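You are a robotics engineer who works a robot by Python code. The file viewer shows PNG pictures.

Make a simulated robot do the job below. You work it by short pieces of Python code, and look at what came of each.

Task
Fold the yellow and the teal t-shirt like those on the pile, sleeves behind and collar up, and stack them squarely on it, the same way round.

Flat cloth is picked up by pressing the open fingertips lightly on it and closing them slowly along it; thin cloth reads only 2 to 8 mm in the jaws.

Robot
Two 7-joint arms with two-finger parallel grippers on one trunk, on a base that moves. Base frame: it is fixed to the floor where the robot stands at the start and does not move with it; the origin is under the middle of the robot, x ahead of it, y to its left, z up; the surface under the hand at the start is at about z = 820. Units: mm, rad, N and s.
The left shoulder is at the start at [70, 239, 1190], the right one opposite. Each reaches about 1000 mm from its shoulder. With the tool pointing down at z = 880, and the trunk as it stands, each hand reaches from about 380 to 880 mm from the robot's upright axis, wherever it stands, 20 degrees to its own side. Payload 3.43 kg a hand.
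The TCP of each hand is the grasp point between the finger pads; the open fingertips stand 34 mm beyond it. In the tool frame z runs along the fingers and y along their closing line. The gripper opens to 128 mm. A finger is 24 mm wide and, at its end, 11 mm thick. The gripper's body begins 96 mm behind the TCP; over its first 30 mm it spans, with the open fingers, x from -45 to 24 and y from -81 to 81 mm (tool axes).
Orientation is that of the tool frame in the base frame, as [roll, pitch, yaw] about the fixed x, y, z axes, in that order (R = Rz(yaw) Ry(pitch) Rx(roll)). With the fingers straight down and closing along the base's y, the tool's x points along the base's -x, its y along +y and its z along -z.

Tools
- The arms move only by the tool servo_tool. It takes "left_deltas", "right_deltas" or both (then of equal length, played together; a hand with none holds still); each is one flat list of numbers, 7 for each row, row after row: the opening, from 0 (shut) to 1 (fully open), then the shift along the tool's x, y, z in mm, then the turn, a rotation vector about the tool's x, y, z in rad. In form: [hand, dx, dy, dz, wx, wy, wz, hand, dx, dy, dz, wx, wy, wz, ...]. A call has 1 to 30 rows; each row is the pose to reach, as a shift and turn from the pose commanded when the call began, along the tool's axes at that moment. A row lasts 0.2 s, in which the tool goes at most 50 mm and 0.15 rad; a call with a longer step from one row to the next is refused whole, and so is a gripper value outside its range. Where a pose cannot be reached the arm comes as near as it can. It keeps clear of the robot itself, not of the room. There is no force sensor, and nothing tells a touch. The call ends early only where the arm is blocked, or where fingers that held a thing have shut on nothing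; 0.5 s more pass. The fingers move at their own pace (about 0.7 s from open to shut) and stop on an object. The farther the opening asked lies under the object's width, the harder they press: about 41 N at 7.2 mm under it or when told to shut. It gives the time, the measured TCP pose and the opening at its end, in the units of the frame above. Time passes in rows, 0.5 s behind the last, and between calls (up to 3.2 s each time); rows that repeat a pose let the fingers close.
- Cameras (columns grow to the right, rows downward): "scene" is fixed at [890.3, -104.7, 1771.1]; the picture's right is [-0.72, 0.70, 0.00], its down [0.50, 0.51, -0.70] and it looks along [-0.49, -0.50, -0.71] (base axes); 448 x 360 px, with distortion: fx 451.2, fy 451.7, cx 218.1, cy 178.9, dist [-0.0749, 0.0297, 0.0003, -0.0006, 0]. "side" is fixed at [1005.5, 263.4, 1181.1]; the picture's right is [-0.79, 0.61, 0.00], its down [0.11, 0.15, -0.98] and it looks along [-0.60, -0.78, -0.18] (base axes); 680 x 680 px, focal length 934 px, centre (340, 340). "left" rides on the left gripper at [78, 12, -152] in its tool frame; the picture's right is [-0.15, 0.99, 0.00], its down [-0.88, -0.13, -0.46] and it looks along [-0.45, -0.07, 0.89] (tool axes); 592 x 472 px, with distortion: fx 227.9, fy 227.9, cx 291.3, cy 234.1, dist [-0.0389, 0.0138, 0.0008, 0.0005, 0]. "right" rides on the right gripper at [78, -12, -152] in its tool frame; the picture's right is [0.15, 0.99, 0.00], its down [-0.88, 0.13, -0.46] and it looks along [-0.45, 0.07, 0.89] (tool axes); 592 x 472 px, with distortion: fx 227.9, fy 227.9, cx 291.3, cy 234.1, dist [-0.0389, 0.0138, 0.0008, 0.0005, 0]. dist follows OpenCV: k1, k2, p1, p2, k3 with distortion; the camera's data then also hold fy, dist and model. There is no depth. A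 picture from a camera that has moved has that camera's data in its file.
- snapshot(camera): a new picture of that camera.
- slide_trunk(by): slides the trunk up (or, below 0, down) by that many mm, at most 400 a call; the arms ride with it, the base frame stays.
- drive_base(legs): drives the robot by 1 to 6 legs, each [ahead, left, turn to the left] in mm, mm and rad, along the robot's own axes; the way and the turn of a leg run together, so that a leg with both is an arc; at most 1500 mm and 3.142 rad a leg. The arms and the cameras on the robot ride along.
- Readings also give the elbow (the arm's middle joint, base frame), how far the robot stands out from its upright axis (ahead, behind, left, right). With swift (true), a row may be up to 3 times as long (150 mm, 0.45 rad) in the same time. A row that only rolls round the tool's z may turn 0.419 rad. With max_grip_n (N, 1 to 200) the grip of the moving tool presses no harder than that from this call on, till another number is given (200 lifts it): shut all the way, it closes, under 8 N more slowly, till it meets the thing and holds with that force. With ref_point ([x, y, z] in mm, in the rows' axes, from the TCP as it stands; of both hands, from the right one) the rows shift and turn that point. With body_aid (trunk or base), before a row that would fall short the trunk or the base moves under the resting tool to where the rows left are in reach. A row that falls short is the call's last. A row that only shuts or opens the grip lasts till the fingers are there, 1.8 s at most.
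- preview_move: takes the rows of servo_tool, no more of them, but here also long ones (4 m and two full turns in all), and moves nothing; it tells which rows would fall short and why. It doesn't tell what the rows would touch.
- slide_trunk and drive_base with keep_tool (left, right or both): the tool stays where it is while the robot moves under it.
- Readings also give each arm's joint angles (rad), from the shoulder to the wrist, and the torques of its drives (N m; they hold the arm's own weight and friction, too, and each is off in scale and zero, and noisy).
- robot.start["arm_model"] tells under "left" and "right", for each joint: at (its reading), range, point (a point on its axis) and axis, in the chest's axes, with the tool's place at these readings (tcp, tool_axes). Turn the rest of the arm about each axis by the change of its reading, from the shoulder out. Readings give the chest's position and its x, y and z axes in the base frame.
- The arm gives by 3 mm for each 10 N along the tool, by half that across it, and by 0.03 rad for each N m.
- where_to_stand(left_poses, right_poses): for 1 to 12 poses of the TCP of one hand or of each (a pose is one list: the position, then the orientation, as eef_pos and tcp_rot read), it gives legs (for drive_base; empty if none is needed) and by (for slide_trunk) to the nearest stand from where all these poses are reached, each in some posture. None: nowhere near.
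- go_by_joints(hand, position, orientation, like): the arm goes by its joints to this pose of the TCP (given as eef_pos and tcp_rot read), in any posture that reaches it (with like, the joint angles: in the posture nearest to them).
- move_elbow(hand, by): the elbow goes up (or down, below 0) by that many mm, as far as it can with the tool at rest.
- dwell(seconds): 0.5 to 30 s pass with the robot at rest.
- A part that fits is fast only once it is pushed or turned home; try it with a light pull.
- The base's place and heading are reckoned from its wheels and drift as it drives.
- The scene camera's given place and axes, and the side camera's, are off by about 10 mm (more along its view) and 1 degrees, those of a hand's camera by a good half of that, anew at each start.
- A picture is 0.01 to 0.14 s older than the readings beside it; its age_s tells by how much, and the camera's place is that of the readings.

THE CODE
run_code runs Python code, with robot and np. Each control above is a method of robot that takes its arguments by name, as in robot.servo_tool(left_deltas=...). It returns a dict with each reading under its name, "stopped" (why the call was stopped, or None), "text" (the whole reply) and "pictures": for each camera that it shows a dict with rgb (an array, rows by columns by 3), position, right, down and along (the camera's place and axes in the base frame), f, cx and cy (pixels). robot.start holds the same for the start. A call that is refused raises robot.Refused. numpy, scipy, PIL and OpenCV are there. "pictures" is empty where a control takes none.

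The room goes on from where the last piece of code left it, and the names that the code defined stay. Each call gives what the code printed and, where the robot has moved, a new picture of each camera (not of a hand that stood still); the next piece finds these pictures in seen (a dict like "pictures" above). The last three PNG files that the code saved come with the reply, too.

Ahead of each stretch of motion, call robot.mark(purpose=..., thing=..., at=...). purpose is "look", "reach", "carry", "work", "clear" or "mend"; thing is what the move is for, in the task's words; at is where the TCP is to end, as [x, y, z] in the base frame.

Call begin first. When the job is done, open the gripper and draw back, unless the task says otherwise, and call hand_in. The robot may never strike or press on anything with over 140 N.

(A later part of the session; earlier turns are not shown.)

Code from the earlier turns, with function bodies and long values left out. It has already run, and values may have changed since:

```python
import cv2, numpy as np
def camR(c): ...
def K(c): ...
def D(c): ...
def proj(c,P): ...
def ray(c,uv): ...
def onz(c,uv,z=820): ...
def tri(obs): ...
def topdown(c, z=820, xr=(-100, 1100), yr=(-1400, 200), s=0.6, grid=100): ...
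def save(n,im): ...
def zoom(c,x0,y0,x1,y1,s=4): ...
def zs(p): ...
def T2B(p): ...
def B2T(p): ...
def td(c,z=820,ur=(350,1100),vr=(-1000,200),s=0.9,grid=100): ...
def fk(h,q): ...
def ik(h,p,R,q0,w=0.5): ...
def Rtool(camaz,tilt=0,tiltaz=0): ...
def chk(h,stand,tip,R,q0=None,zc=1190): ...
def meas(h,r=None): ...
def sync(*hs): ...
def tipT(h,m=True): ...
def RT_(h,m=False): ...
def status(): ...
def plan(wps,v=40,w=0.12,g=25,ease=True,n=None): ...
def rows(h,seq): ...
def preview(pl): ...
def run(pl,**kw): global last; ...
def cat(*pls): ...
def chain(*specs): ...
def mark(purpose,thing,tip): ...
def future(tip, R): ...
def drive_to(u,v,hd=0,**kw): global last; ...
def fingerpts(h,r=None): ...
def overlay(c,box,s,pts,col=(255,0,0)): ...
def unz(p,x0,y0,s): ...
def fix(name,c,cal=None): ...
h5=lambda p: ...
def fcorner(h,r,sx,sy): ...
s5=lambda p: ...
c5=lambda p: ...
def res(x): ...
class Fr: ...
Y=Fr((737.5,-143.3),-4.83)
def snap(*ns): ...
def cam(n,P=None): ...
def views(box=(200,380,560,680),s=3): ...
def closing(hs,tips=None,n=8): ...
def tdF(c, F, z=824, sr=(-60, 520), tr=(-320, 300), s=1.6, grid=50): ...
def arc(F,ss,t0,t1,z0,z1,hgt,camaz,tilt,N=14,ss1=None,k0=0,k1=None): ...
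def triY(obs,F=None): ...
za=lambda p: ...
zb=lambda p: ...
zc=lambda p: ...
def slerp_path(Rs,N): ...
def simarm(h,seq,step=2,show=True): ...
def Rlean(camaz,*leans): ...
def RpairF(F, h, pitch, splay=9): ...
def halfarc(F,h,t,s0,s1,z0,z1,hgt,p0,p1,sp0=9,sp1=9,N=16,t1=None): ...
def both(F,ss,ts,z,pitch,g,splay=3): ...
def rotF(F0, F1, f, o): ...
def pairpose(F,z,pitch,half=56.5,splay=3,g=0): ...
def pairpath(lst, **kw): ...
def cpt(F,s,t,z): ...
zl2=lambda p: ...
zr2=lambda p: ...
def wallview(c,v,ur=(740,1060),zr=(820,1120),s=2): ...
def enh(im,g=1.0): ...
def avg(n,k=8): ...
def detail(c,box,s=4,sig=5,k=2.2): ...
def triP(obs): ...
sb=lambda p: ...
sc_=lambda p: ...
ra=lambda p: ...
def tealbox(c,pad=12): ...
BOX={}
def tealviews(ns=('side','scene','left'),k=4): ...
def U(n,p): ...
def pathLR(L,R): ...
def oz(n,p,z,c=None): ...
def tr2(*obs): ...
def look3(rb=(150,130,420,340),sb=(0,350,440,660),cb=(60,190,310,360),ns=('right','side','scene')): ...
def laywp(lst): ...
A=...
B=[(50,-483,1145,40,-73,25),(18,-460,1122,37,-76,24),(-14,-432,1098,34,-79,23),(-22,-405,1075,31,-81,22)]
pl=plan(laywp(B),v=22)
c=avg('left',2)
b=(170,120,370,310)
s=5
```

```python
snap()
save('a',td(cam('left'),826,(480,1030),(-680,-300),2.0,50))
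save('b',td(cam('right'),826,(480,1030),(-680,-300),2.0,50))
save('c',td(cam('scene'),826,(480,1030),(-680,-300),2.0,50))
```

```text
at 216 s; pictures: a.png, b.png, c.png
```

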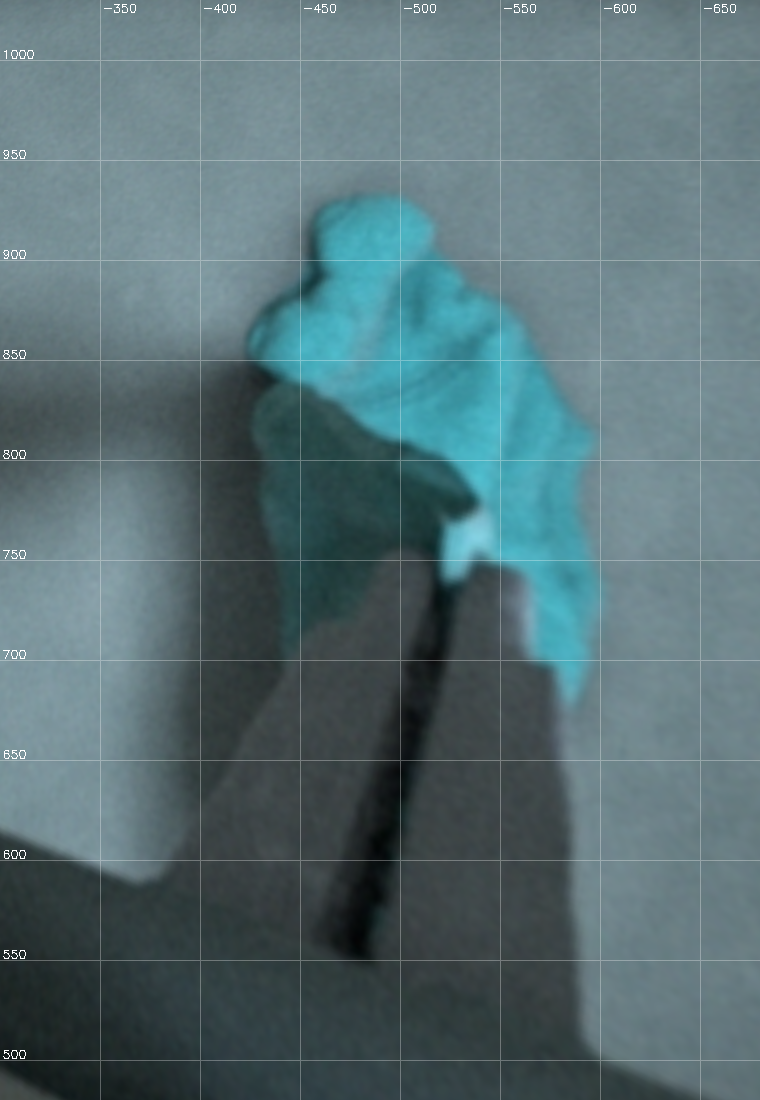

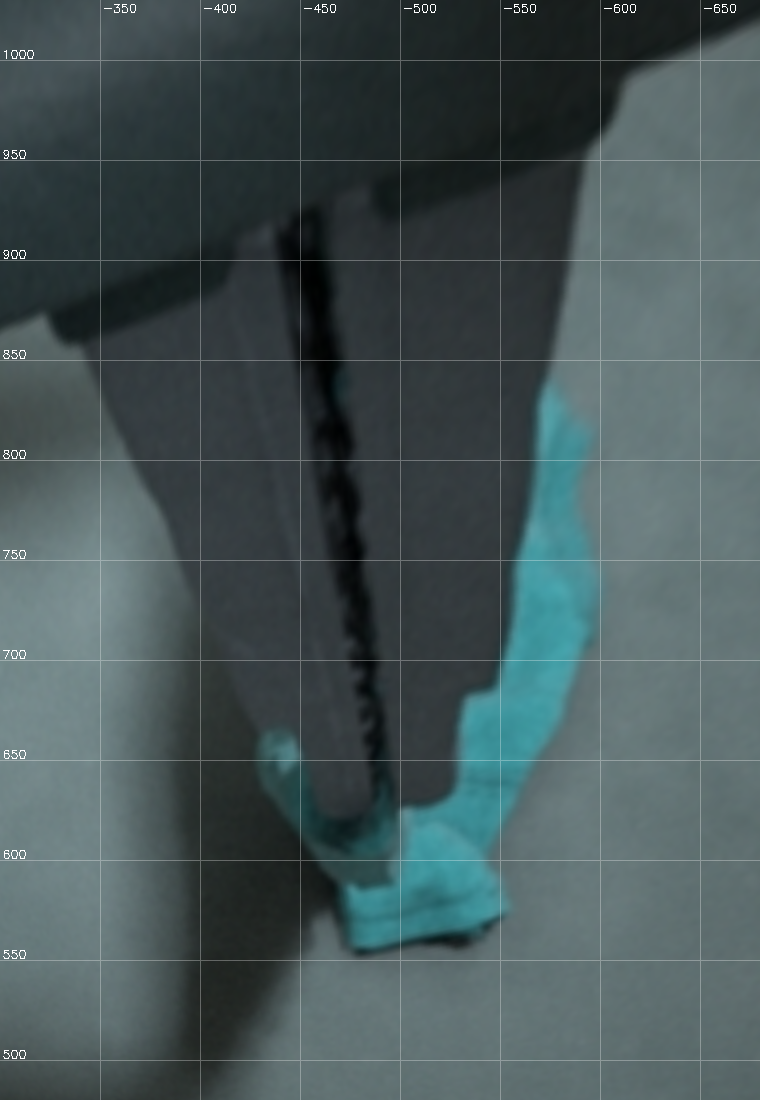

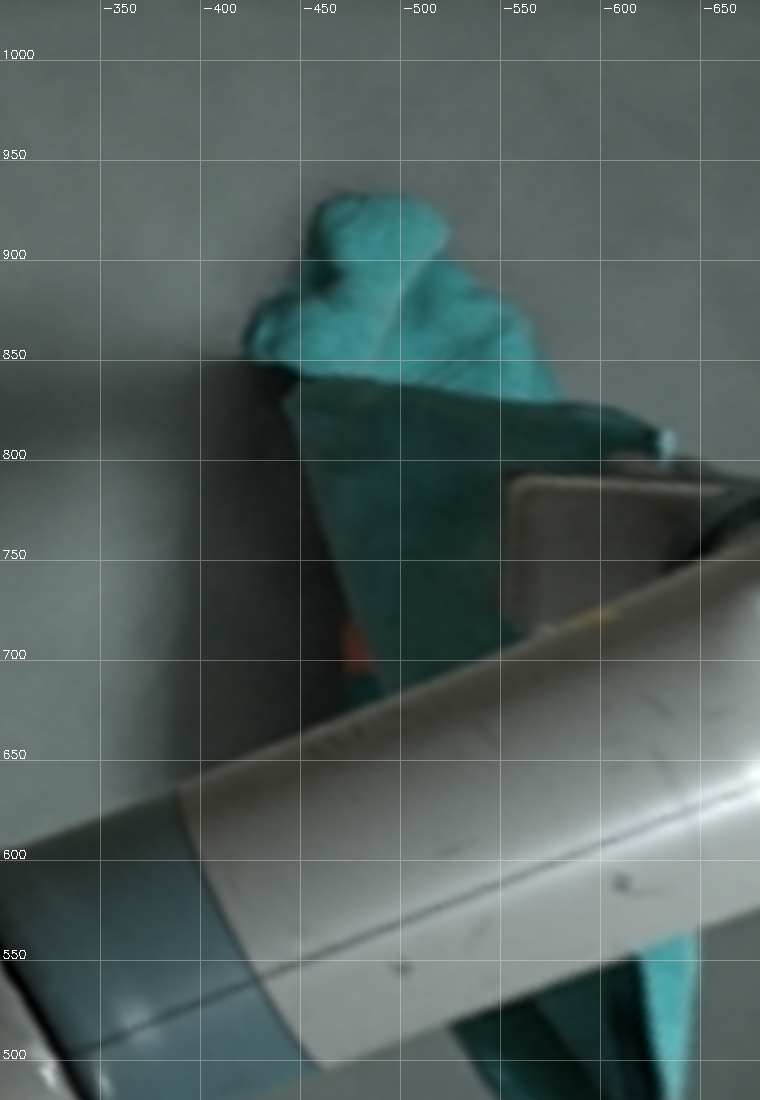

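```python
def laywp2(lst,half=133):
    o={'left':[],'right':[]};a0=np.radians(15);dd=np.array([-np.sin(a0),np.cos(a0)]);tt=np.array([np.cos(a0),np.sin(a0)])
    for d,lat,z,az,tl,trr in lst:
        c=np.array([762,-597])+d*dd+lat*tt;t=np.array([np.cos(np.radians(az)),np.sin(np.radians(az))])
        o['left'].append(((*(c+half*t),z),Rtool(az,tl,az-86),0));o['right'].append(((*(c-half*t),z),Rtool(180+az,trr,az-90),0))
    return o
C=[(245,-29,1048,6,29,22),(300,-20,1004,12,26,21),(358,-13,950,15,23,20),(408,-10,896,15,21,20),(443,-10,854,15,20,20),(458,-10,837,15,20,20)]
w=laywp2(C);print([np.round(x[0]) for x in w['left']],[np.round(x[0]) for x in w['right']])
pl=plan(w,v=24);preview(pl)
simarm('left',pl['left'],step=4);simarm('right',pl['right'],step=4)
print(Y.__dict__)
```

```text
[array([ 803., -354., 1048.]), array([ 795., -285., 1004.]), array([ 785., -220.,  950.]), array([ 775., -171.,  896.]), array([ 766., -137.,  854.]), array([ 762., -123.,  837.])] [array([ 538., -382., 1048.]), array([ 535., -340., 1004.]), array([ 528., -289.,  950.]), array([ 518., -240.,  896.]), array([ 509., -206.,  854.]), array([ 505., -192.,  837.])]
17 rows; every row is in reach
[ 806. -395. 1070.] e 0.0 elb [ 598.   15. 1237.] wr [ 784. -259. 1302.] [ 1.66  0.23 -1.42  1.29  1.79 -1.26 -2.06]
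[ 798. -314. 1022.] e 0.0 elb [ 582.   85. 1219.] wr [ 770. -193. 1262.] [ 1.63  0.4  -1.47  1.47  1.73 -1.24 -1.91]
[ 788. -239.  966.] e 0.0 elb [ 560.  141. 1196.] wr [ 754. -135. 1213.] [ 1.57  0.54 -1.52  1.59  1.66 -1.21 -1.86]
[ 776. -174.  900.] e 0.0 elb [ 535.  183. 1167.] wr [ 744.  -82. 1151.] [ 1.5   0.65 -1.58  1.65  1.6  -1.17 -1.9 ]
[ 762. -123.  837.] e 0.0 elb [ 509.  214. 1140.] wr [ 732.  -35. 1091.] [ 1.42  0.74 -1.61  1.67  1.55 -1.11 -1.98]
[ 762. -123.  837.] e 0.0 elb [ 509.  214. 1140.] wr [ 732.  -35. 1091.] [ 1.42  0.74 -1.61  1.67  1.55 -1.11 -1.98]
[ 540. -400. 1070.] e 0.0 elb [ 502. -602. 1465.] wr [ 538. -299. 1320.] [ 2.3   0.24 -2.02  2.09  2.12 -1.46  1.53]
[ 536. -358. 1022.] e 0.0 elb [ 527. -554. 1442.] wr [ 520. -260. 1274.] [ 2.22  0.13 -2.01  2.1   2.02 -1.38  1.53]
[ 530. -304.  966.] e 0.0 elb [ 549. -493. 1406.] wr [ 508. -213. 1219.] [ 2.12 -0.02 -2.02  2.05  1.93 -1.3   1.58]
[ 519. -243.  900.] e 0.0 elb [ 559. -418. 1354.] wr [ 495. -154. 1153.] [ 2.   -0.19 -2.07  1.93  1.87 -1.25  1.65]
[ 505. -192.  837.] e 0.0 elb [ 556. -358. 1300.] wr [ 482. -102. 1091.] [ 1.89 -0.35 -2.12  1.78  1.83 -1.23  1.69]
[ 505. -192.  837.] e 0.0 elb [ 556. -358. 1300.] wr [ 482. -102. 1091.] [ 1.89 -0.35 -2.12  1.78  1.83 -1.23  1.69]
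{'o': array([ 737.5, -143.3,    0. ]), 'az': -4.83, 't': array([ 1.  , -0.08,  0.  ]), 's': array([-0.08, -1.  ,  0.  ])}
at 216 s; pictures: scene, side
```

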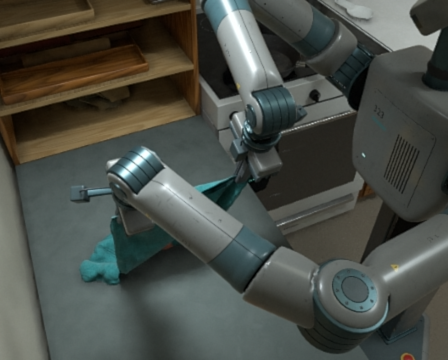

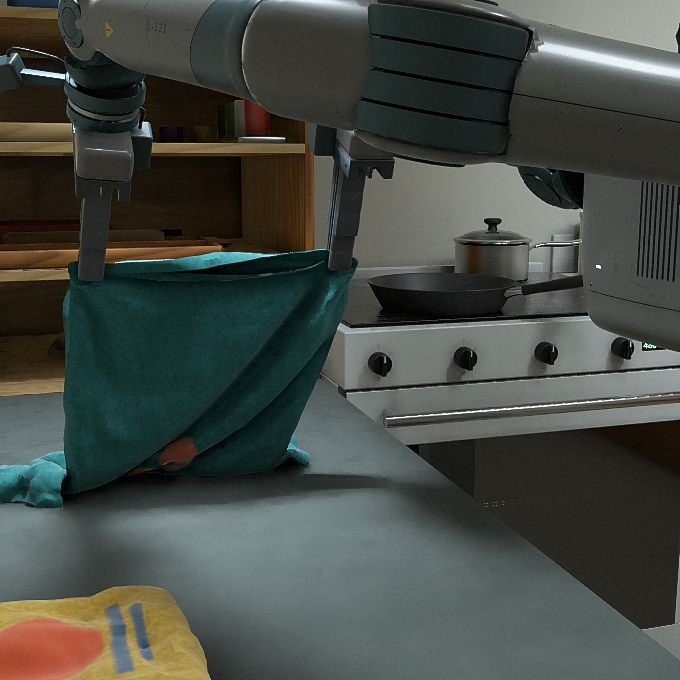

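```python
mark('mend','teal t-shirt',(762,-123,837))
pl=plan(laywp2(C[:4]),v=24)
run(pl);status();snap()
save('a',td(cam('left'),826,(430,1030),(-660,-60),1.8,50))
save('b',td(cam('right'),826,(430,1030),(-660,-60),1.8,50))
save('c',td(cam('scene'),826,(430,1030),(-660,-60),1.8,50))
```

```text
left tip [ 775.4 -171.8  896.4] cmd [ 775.2 -171.1  896. ] w 4.0 z [ 0.12 -0.34 -0.93] x [0.96 0.26 0.02] elb [ 531.  186. 1168.] 
    q [1.503, 0.665, -1.58, 1.669, 1.602, -1.164, -1.899] tq [36.86, 1.47, 10.86, -0.94, -0.07, 0.79, -0.26]
right tip [ 518.6 -240.8  896. ] cmd [ 518.3 -239.9  896. ] w 2.2 z [ 0.09 -0.33 -0.94] x [-0.97 -0.26 -0.  ] elb [ 557. -417. 1352.] 
    q [2.002, -0.204, -2.059, 1.934, 1.866, -1.26, 1.667] tq [20.91, 4.27, 6.6, -1.83, -0.01, -0.42, -0.21]
t 220.5 stopped None chest [ 110. -292. 1192.]
at 221 s; pictures: scene, right, left, side, a.png, b.png, c.png
```

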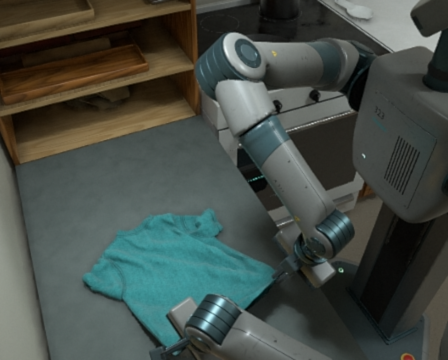

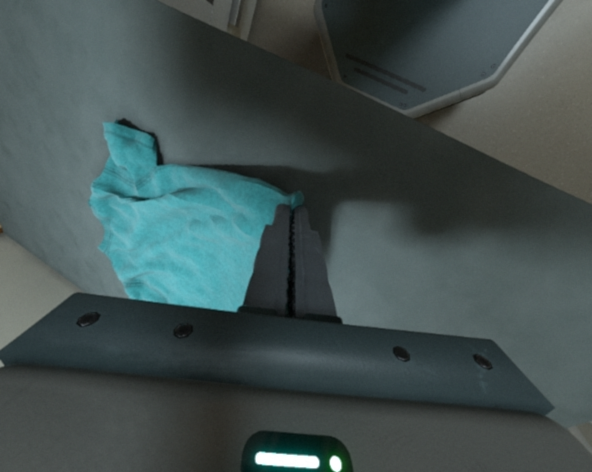

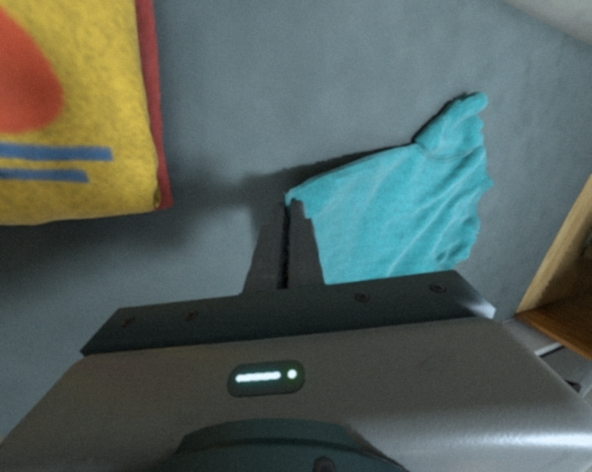

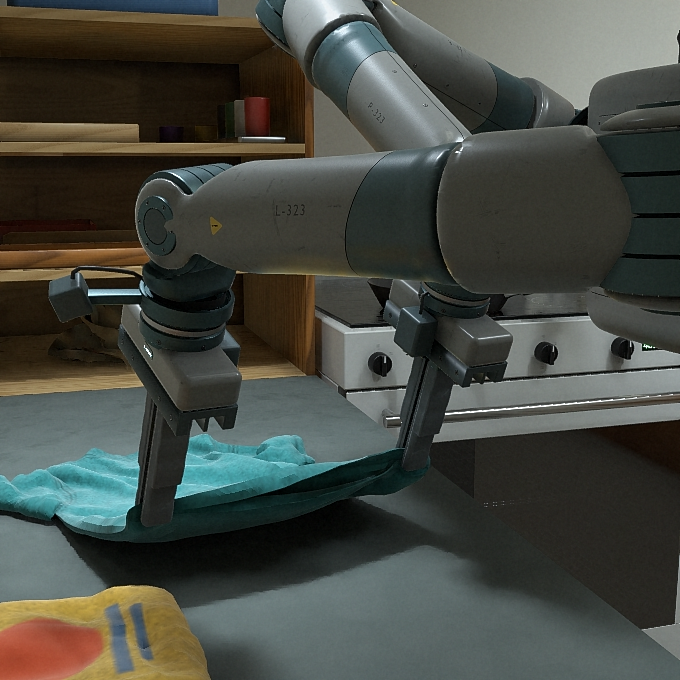

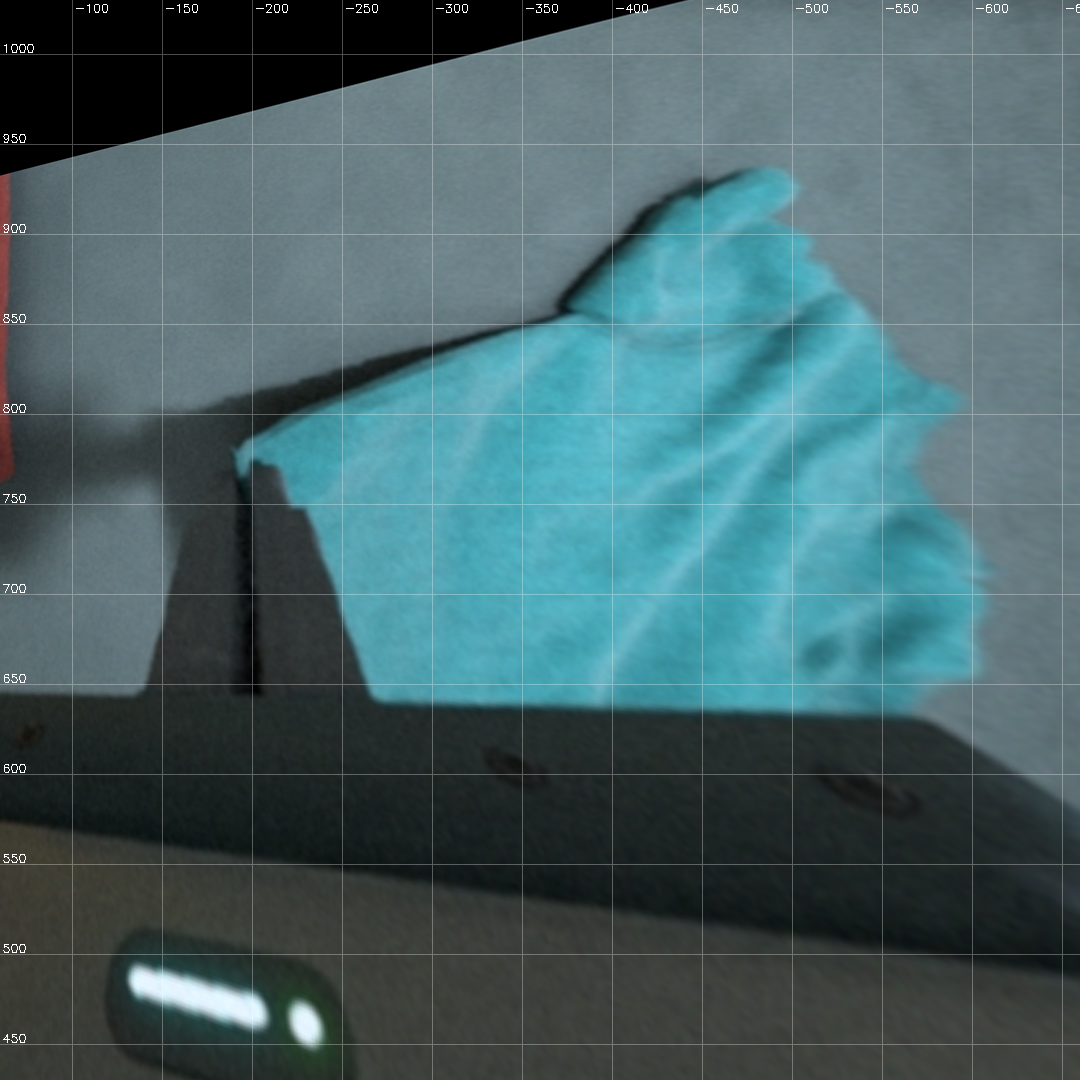

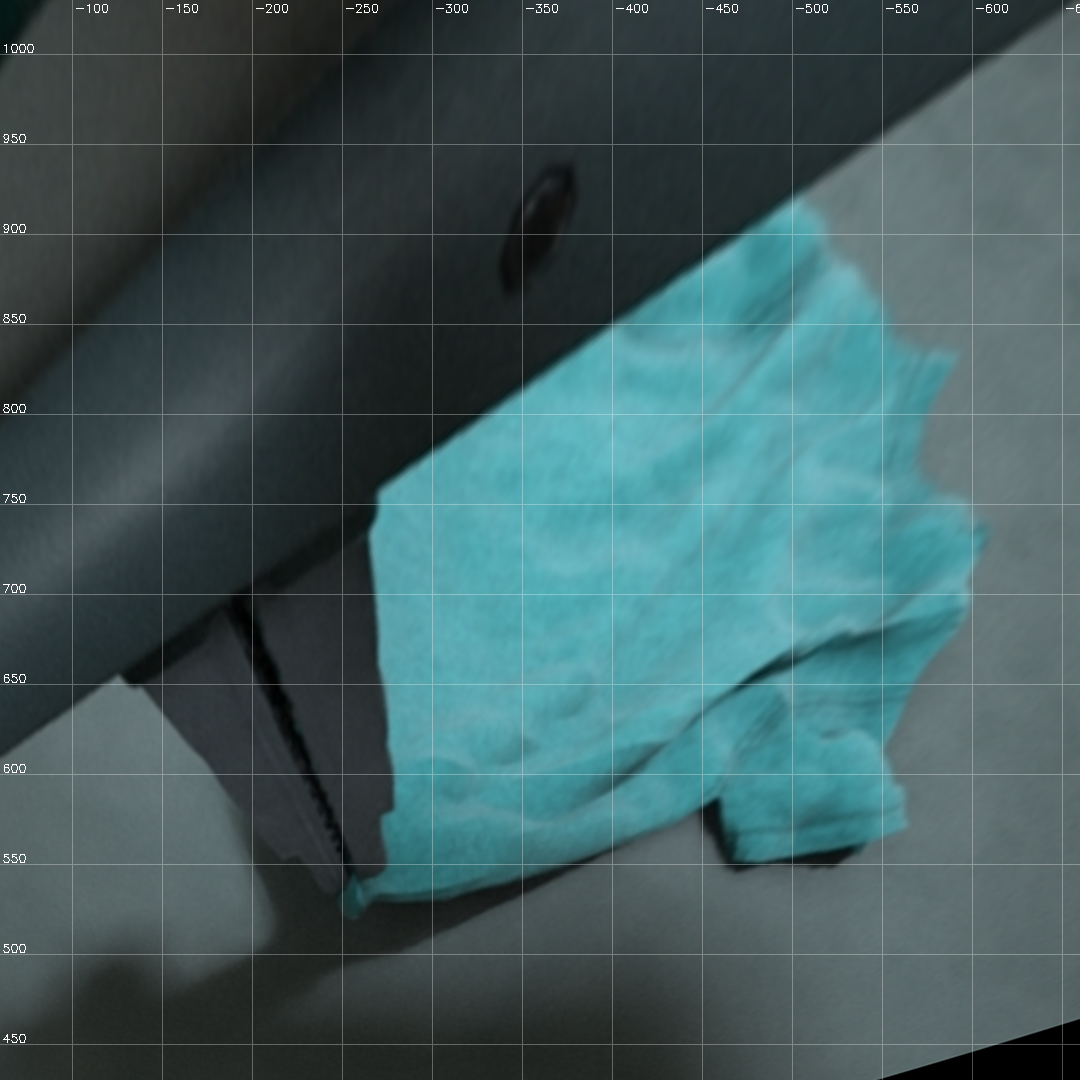

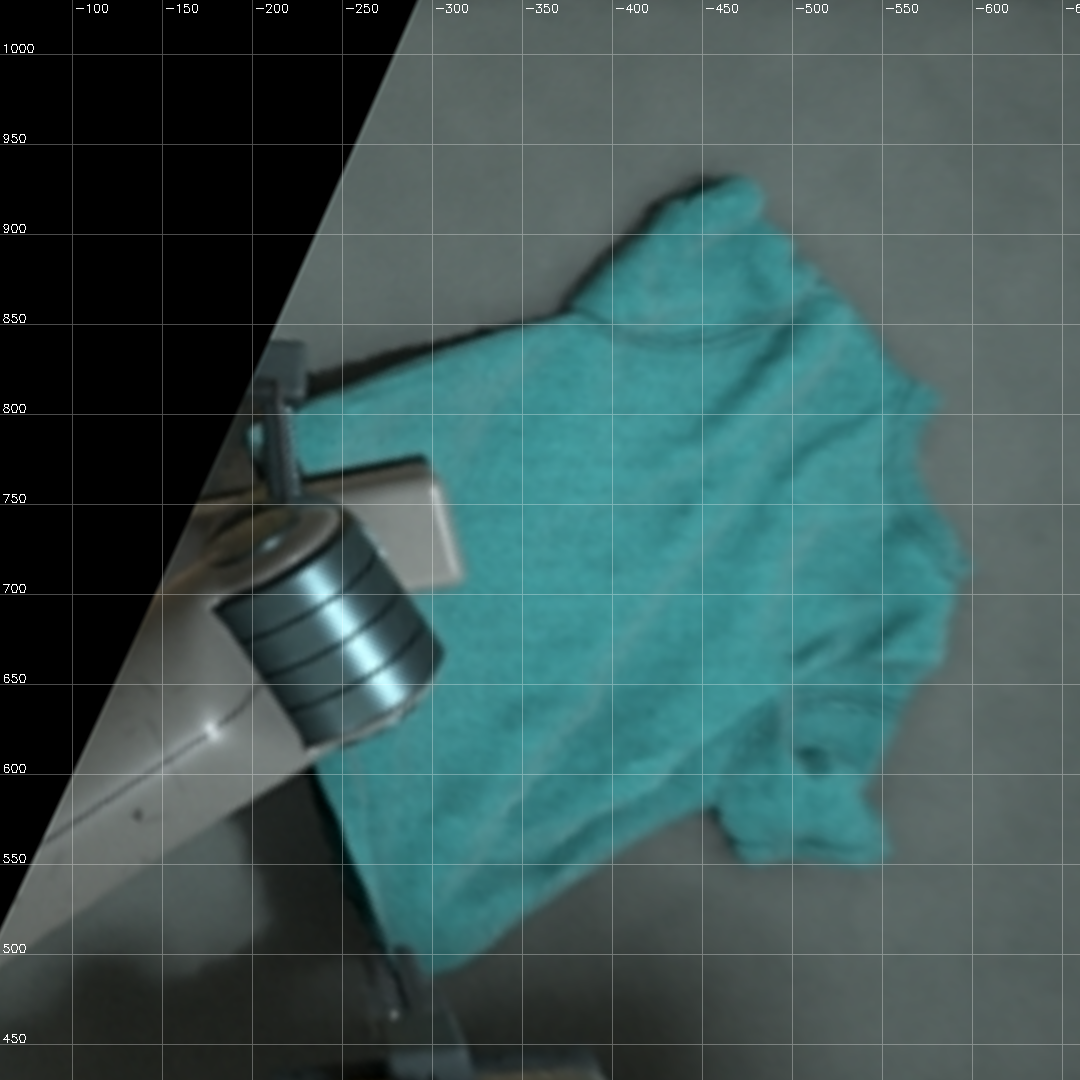

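```python
C2=[(440,-3,866,15,21,20),(460,2,846,15,20,20),(467,3,834,15,20,20)]
pl=plan(laywp2(C2),v=18)
run(pl);status();snap()
save('a',td(cam('left'),826,(430,1030),(-660,-60),1.8,50))
save('b',td(cam('right'),826,(430,1030),(-660,-60),1.8,50))
save('c',td(cam('scene'),826,(430,1030),(-660,-60),1.8,50))
```

```text
left tip [ 772.5 -111.5  834.3] cmd [ 772.5 -110.7  834. ] w 4.0 z [ 0.11 -0.33 -0.94] x [0.97 0.26 0.03] elb [ 505.  216. 1140.] 
    q [1.414, 0.752, -1.607, 1.642, 1.571, -1.101, -2.023] tq [34.37, 2.59, 10.78, -0.99, -0.12, 0.78, -0.26]
right tip [ 515.7 -181.2  834.3] cmd [ 515.6 -179.6  834. ] w 2.2 z [ 0.09 -0.33 -0.94] x [-0.97 -0.26 -0.  ] elb [ 576. -383. 1241.] 
    q [1.719, -0.284, -1.986, 1.738, 1.689, -1.449, 1.705] tq [20.97, 0.69, 7.7, -1.1, -0.11, -0.24, -0.2]
t 222.3 stopped None chest [ 110. -291. 1194.]
at 222 s; pictures: scene, right, left, side, a.png, b.png, c.png
```

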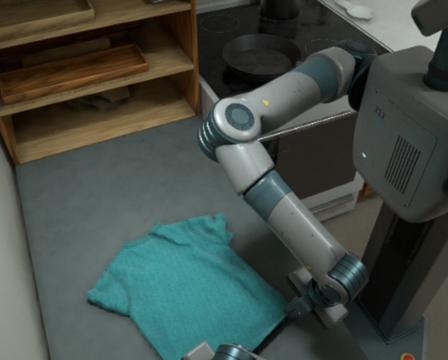

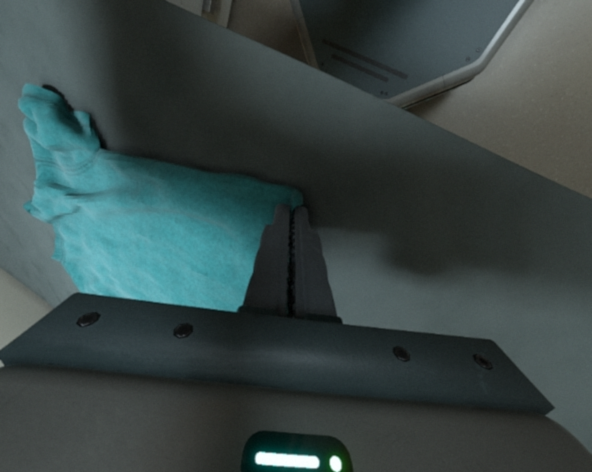

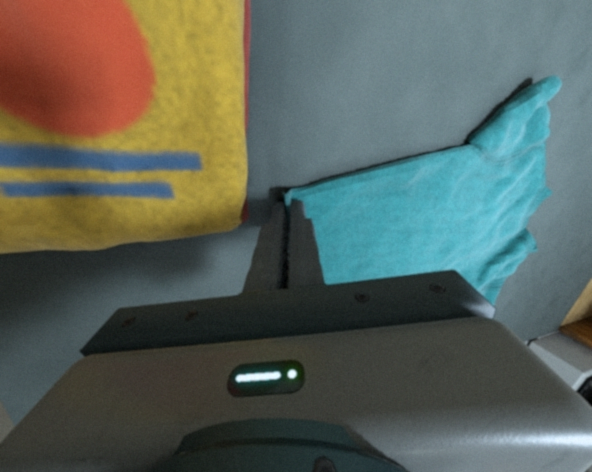

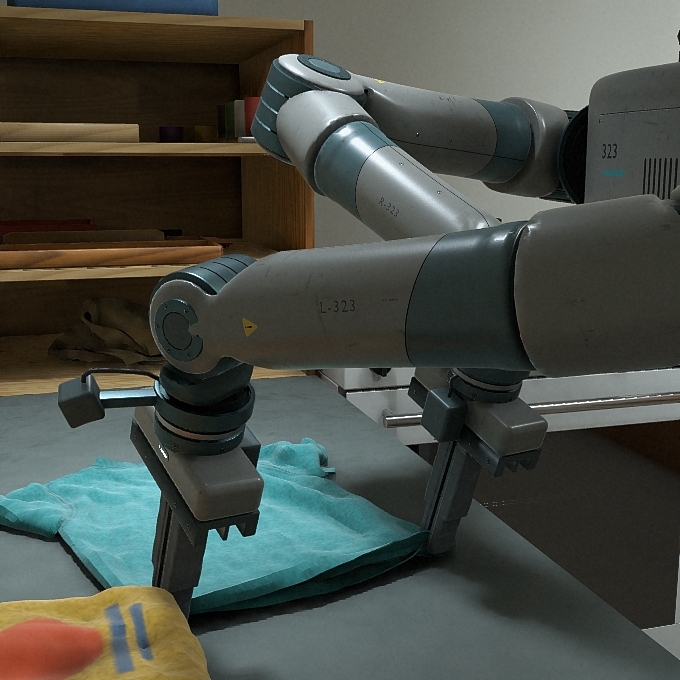

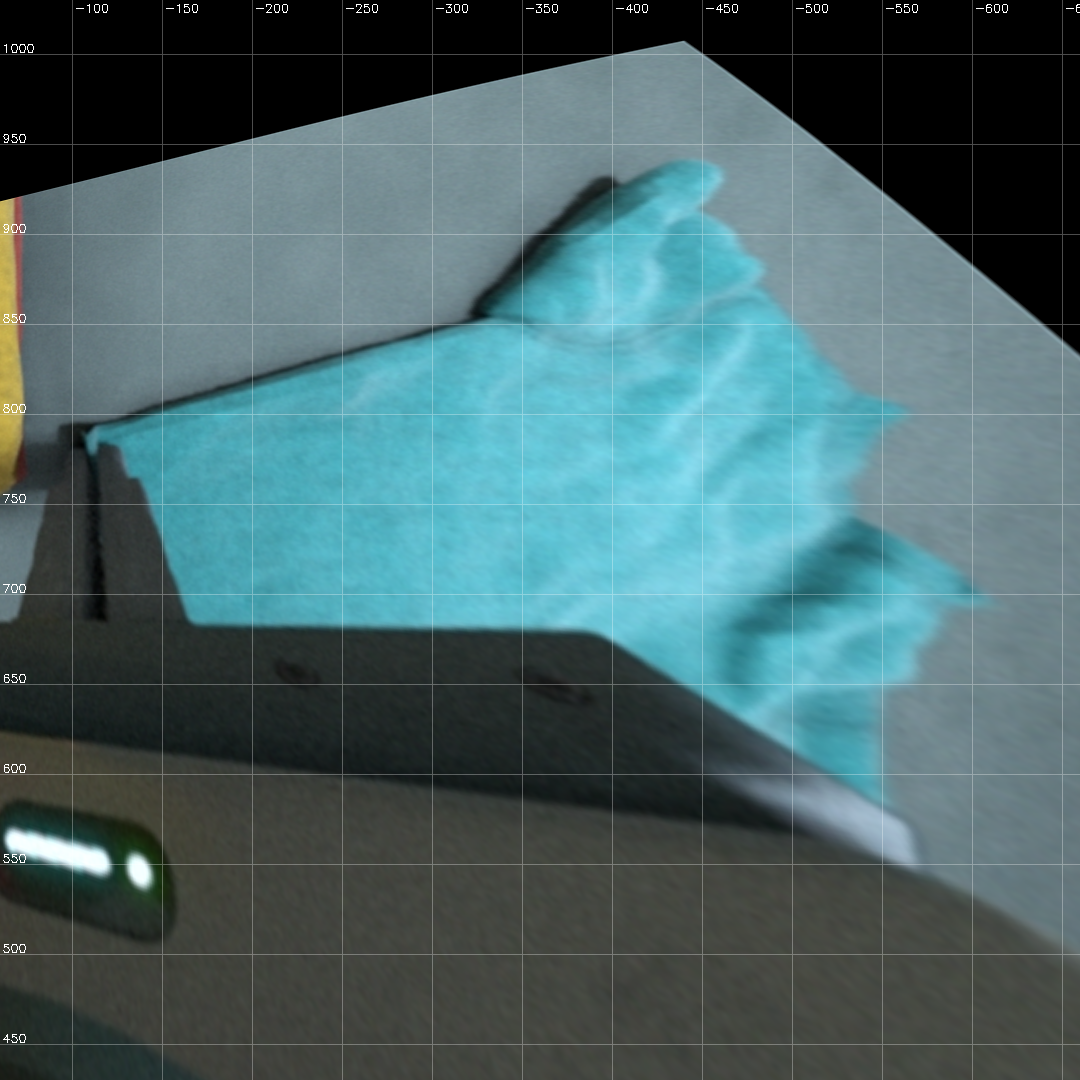

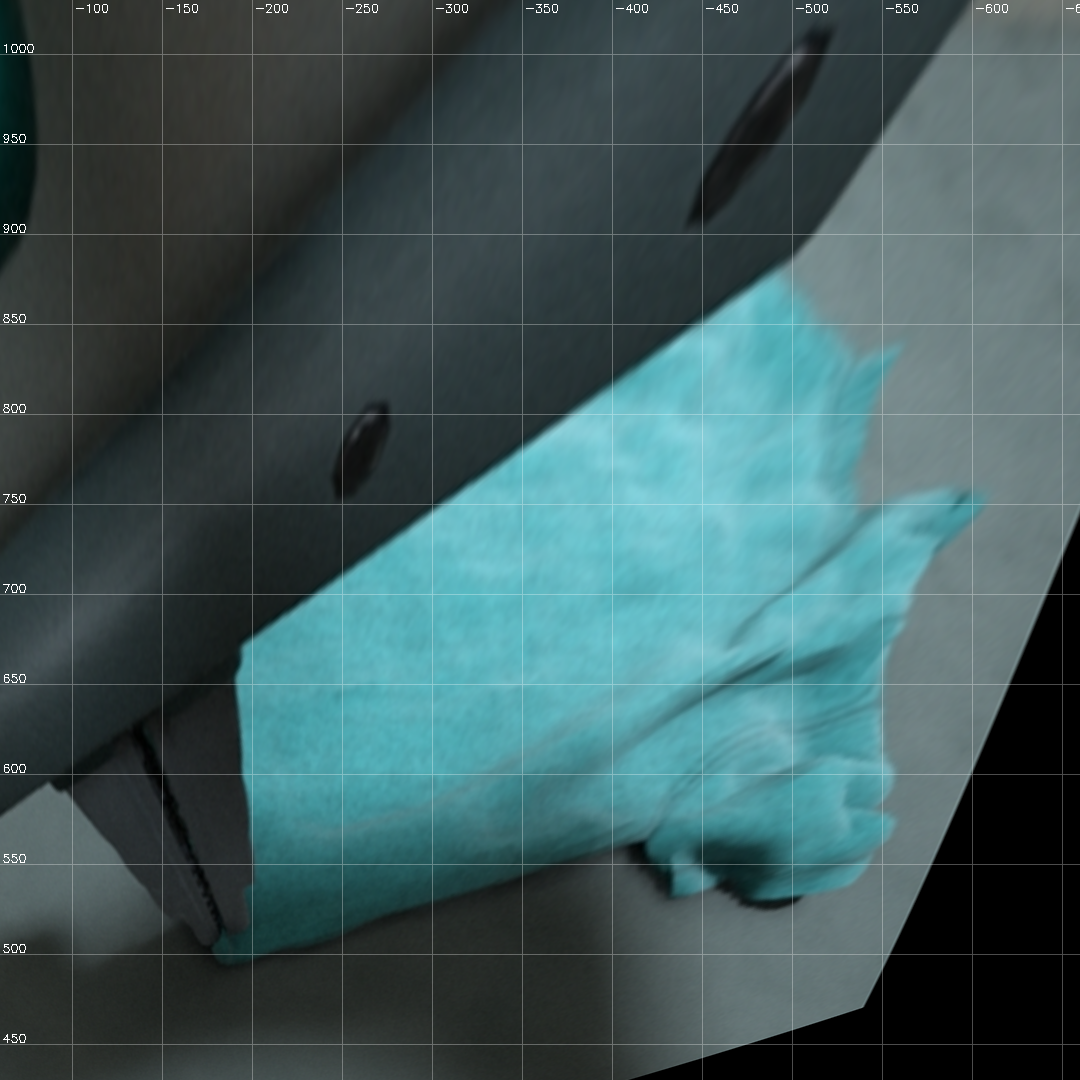

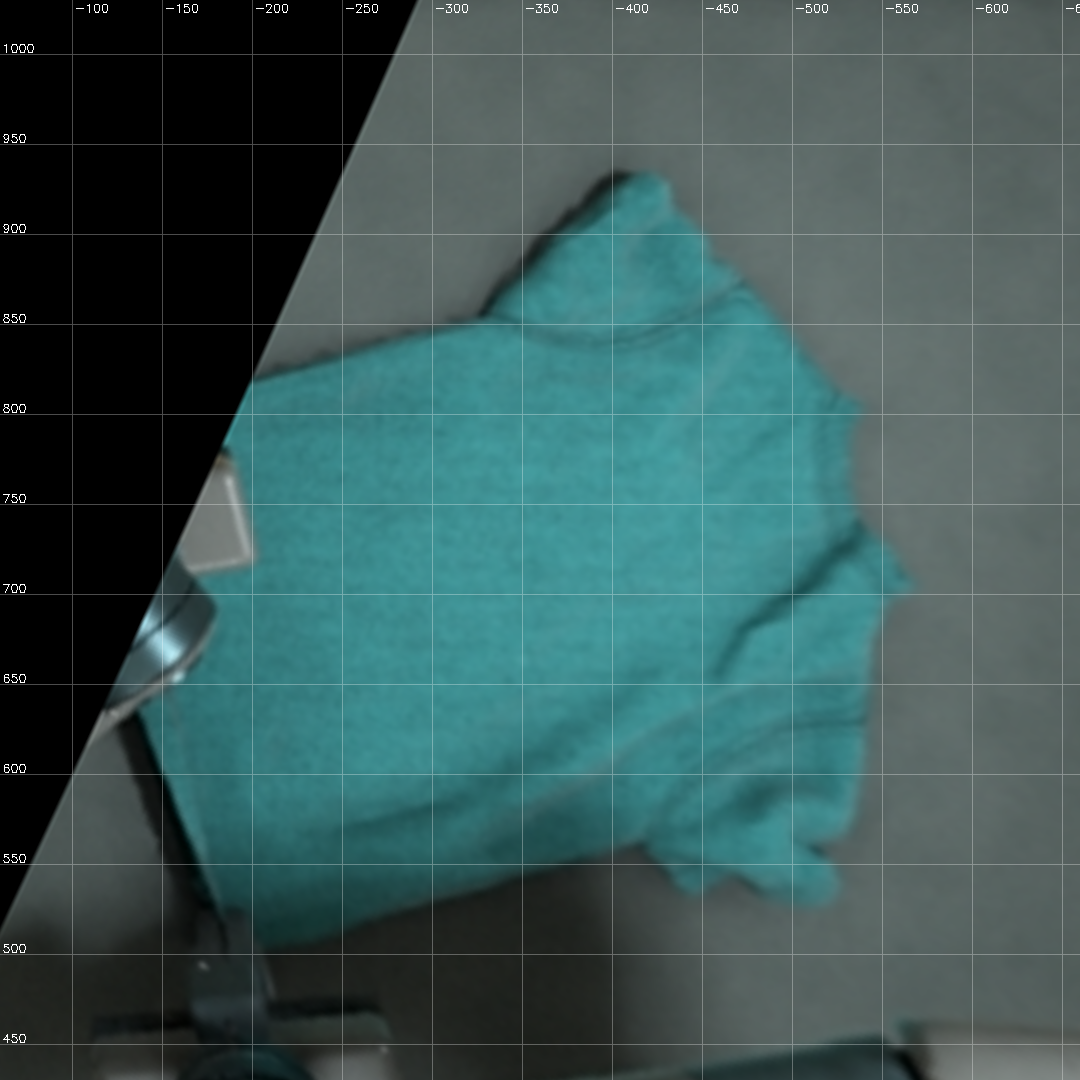

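```python
Tq=Fr((642,-136),15.7)
pL=tipT('left');pR=tipT('right');zl=RT_('left')[:,2];zr=RT_('right')[:,2]
rel=({'left':[(pL+[0,0,-1],None,20)],'right':[(pR+[0,0,-1],None,20)]},dict(n=2,ease=False))
go=({'left':[(pL-zl*30,None,20),(pL-zl*30+[-15,-5,45],Rtool(22,14,-70),26),((640,-150,930),Rtool(60,6,-70),32),(Tq(25,-141,895),Rtool(105.7,0,0),36)],
     'right':[(pR-zr*30,None,20),(pR-zr*30+[5,-25,45],Rtool(205,14,-75),26),((545,-390,930),Rtool(275,5,-75),32),((560,-520,905),Rtool(345,0,0),36)]},dict(v=45,w=0.14))
pl=chain(rel,go);preview(pl)
simarm('left',pl['left'],step=4);simarm('right',pl['right'],step=4)
```

```text
23 rows; every row is in reach
[ 773. -111.  834.] e 0.0 elb [ 509.  215. 1137.] wr [ 742.  -24. 1087.] [ 1.41  0.74 -1.61  1.62  1.57 -1.11 -2.02]
[ 750. -108.  908.] e 0.0 elb [ 515.  214. 1187.] wr [ 728.  -48. 1171.] [ 1.56  0.73 -1.62  1.72  1.61 -1.29 -1.76]
[ 699. -128.  918.] e 0.0 elb [ 516.  212. 1200.] wr [ 680.  -84. 1184.] [ 1.6   0.73 -1.64  1.89  1.57 -1.35 -1.27]
[ 648. -147.  928.] e 0.0 elb [ 524.  200. 1213.] wr [ 637. -118. 1197.] [ 1.64  0.69 -1.65  2.03  1.59 -1.41 -0.81]
[ 592. -168.  917.] e 0.0 elb [ 537.  181. 1212.] wr [ 583. -153. 1186.] [ 1.63  0.64 -1.67  2.18  1.55 -1.43 -0.26]
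[ 534. -190.  901.] e 0.0 elb [ 556.  149. 1204.] wr [ 531. -186. 1171.] [ 1.61  0.55 -1.69  2.3   1.52 -1.47  0.31]
[ 513. -198.  895.] e 0.0 elb [ 563.  134. 1199.] wr [ 513. -198. 1165.] [ 1.6   0.51 -1.7   2.33  1.51 -1.48  0.52]
[ 516. -180.  834.] e 0.0 elb [ 578. -381. 1239.] wr [ 492.  -91. 1087.] [ 1.71 -0.28 -1.99  1.73  1.69 -1.44  1.69]
[ 519. -203.  908.] e 0.0 elb [ 588. -448. 1286.] wr [ 502. -142. 1171.] [ 1.81 -0.11 -1.85  1.89  1.73 -1.45  1.46]
[ 531. -290.  918.] e 0.0 elb [ 594. -559. 1291.] wr [ 513. -248. 1184.] [ 1.82  0.15 -1.85  2.12  1.65 -1.41  0.9 ]
[ 543. -377.  928.] e 0.0 elb [ 569. -676. 1286.] wr [ 535. -352. 1197.] [ 1.82  0.43 -1.85  2.24  1.63 -1.39  0.2 ]
[ 551. -440.  920.] e 0.0 elb [ 533. -754. 1273.] wr [ 543. -426. 1190.] [ 1.81  0.63 -1.88  2.3   1.59 -1.37 -0.48]
[ 557. -498.  909.] e 0.0 elb [ 488. -817. 1258.] wr [ 554. -495. 1179.] [ 1.8   0.81 -1.91  2.3   1.56 -1.35 -1.2 ]
[ 560. -520.  905.] e 0.0 elb [ 470. -837. 1252.] wr [ 560. -520. 1175.] [ 1.8   0.88 -1.92  2.29  1.57 -1.34 -1.49]
at 222 s; pictures: scene, side
```

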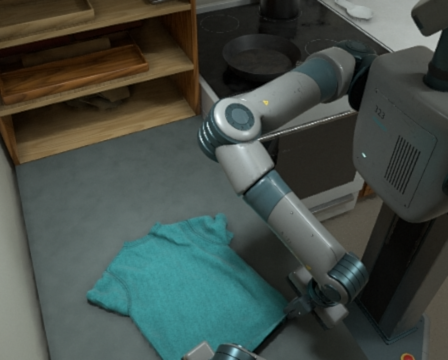

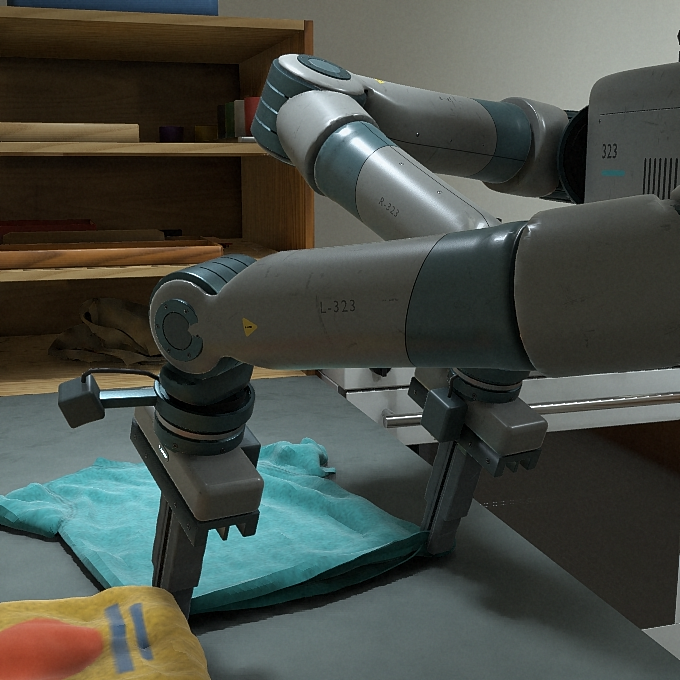

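```python
go=({'left':[(pL-zl*30,None,20),(pL-zl*30+[-15,-5,45],Rtool(22,14,-70),26),((640,-150,930),Rtool(60,6,-70),32),(Tq(25,-141,895),Rtool(105.7,0,0),36)],
     'right':[(pR-zr*30,None,20),(pR-zr*30+[5,-25,45],Rtool(205,14,-75),26),((545,-390,930),Rtool(275,8,-95),32),((560,-520,910),Rtool(345,7,-130),36)]},dict(v=45,w=0.14))
pl=chain(rel,go)
mark('reach','teal t-shirt near hem corner and sleeve',Tq(25,-141,895))
run(pl);status();snap()
c=avg('right',6);b=(150,70,450,300);s=4;BOX['right']=(b[0],b[1],s);save('a',detail(c,b,s,sig=7,k=1.6))
c=avg('left',6);b=(150,70,450,300);s=4;BOX['left']=(b[0],b[1],s);save('b',detail(c,b,s,sig=7,k=1.6))
c=avg('scene',6);b=(70,190,310,360);s=5;BOX['scene']=(b[0],b[1],s);save('c',detail(c,b,s,sig=7,k=1.6))
```

```text
left tip [ 513.9 -199.1  894.8] cmd [ 513.  -198.2  895. ] w 35.0 z [ 0. -0. -1.] x [-0.27  0.96 -0.  ] elb [ 561.  135. 1200.] 
    q [1.599, 0.527, -1.695, 2.353, 1.503, -1.475, 0.527] tq [29.53, 0.23, 8.92, -2.48, -0.29, 0.47, -0.43]
right tip [ 559.8 -521.   910.7] cmd [ 560. -520.  910.] w 35.2 z [-0.08 -0.09 -0.99] x [ 0.96 -0.26 -0.05] elb [ 494. -818. 1241.] 
    q [1.745, 0.803, -1.829, 2.236, 1.642, -1.494, -1.471] tq [20.27, -2.77, 8.69, -0.18, 0.05, -0.06, -0.04]
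t 229.0 stopped None chest [ 110. -294. 1193.]
at 229 s; pictures: scene, right, left, side, a.png, b.png, c.png
```

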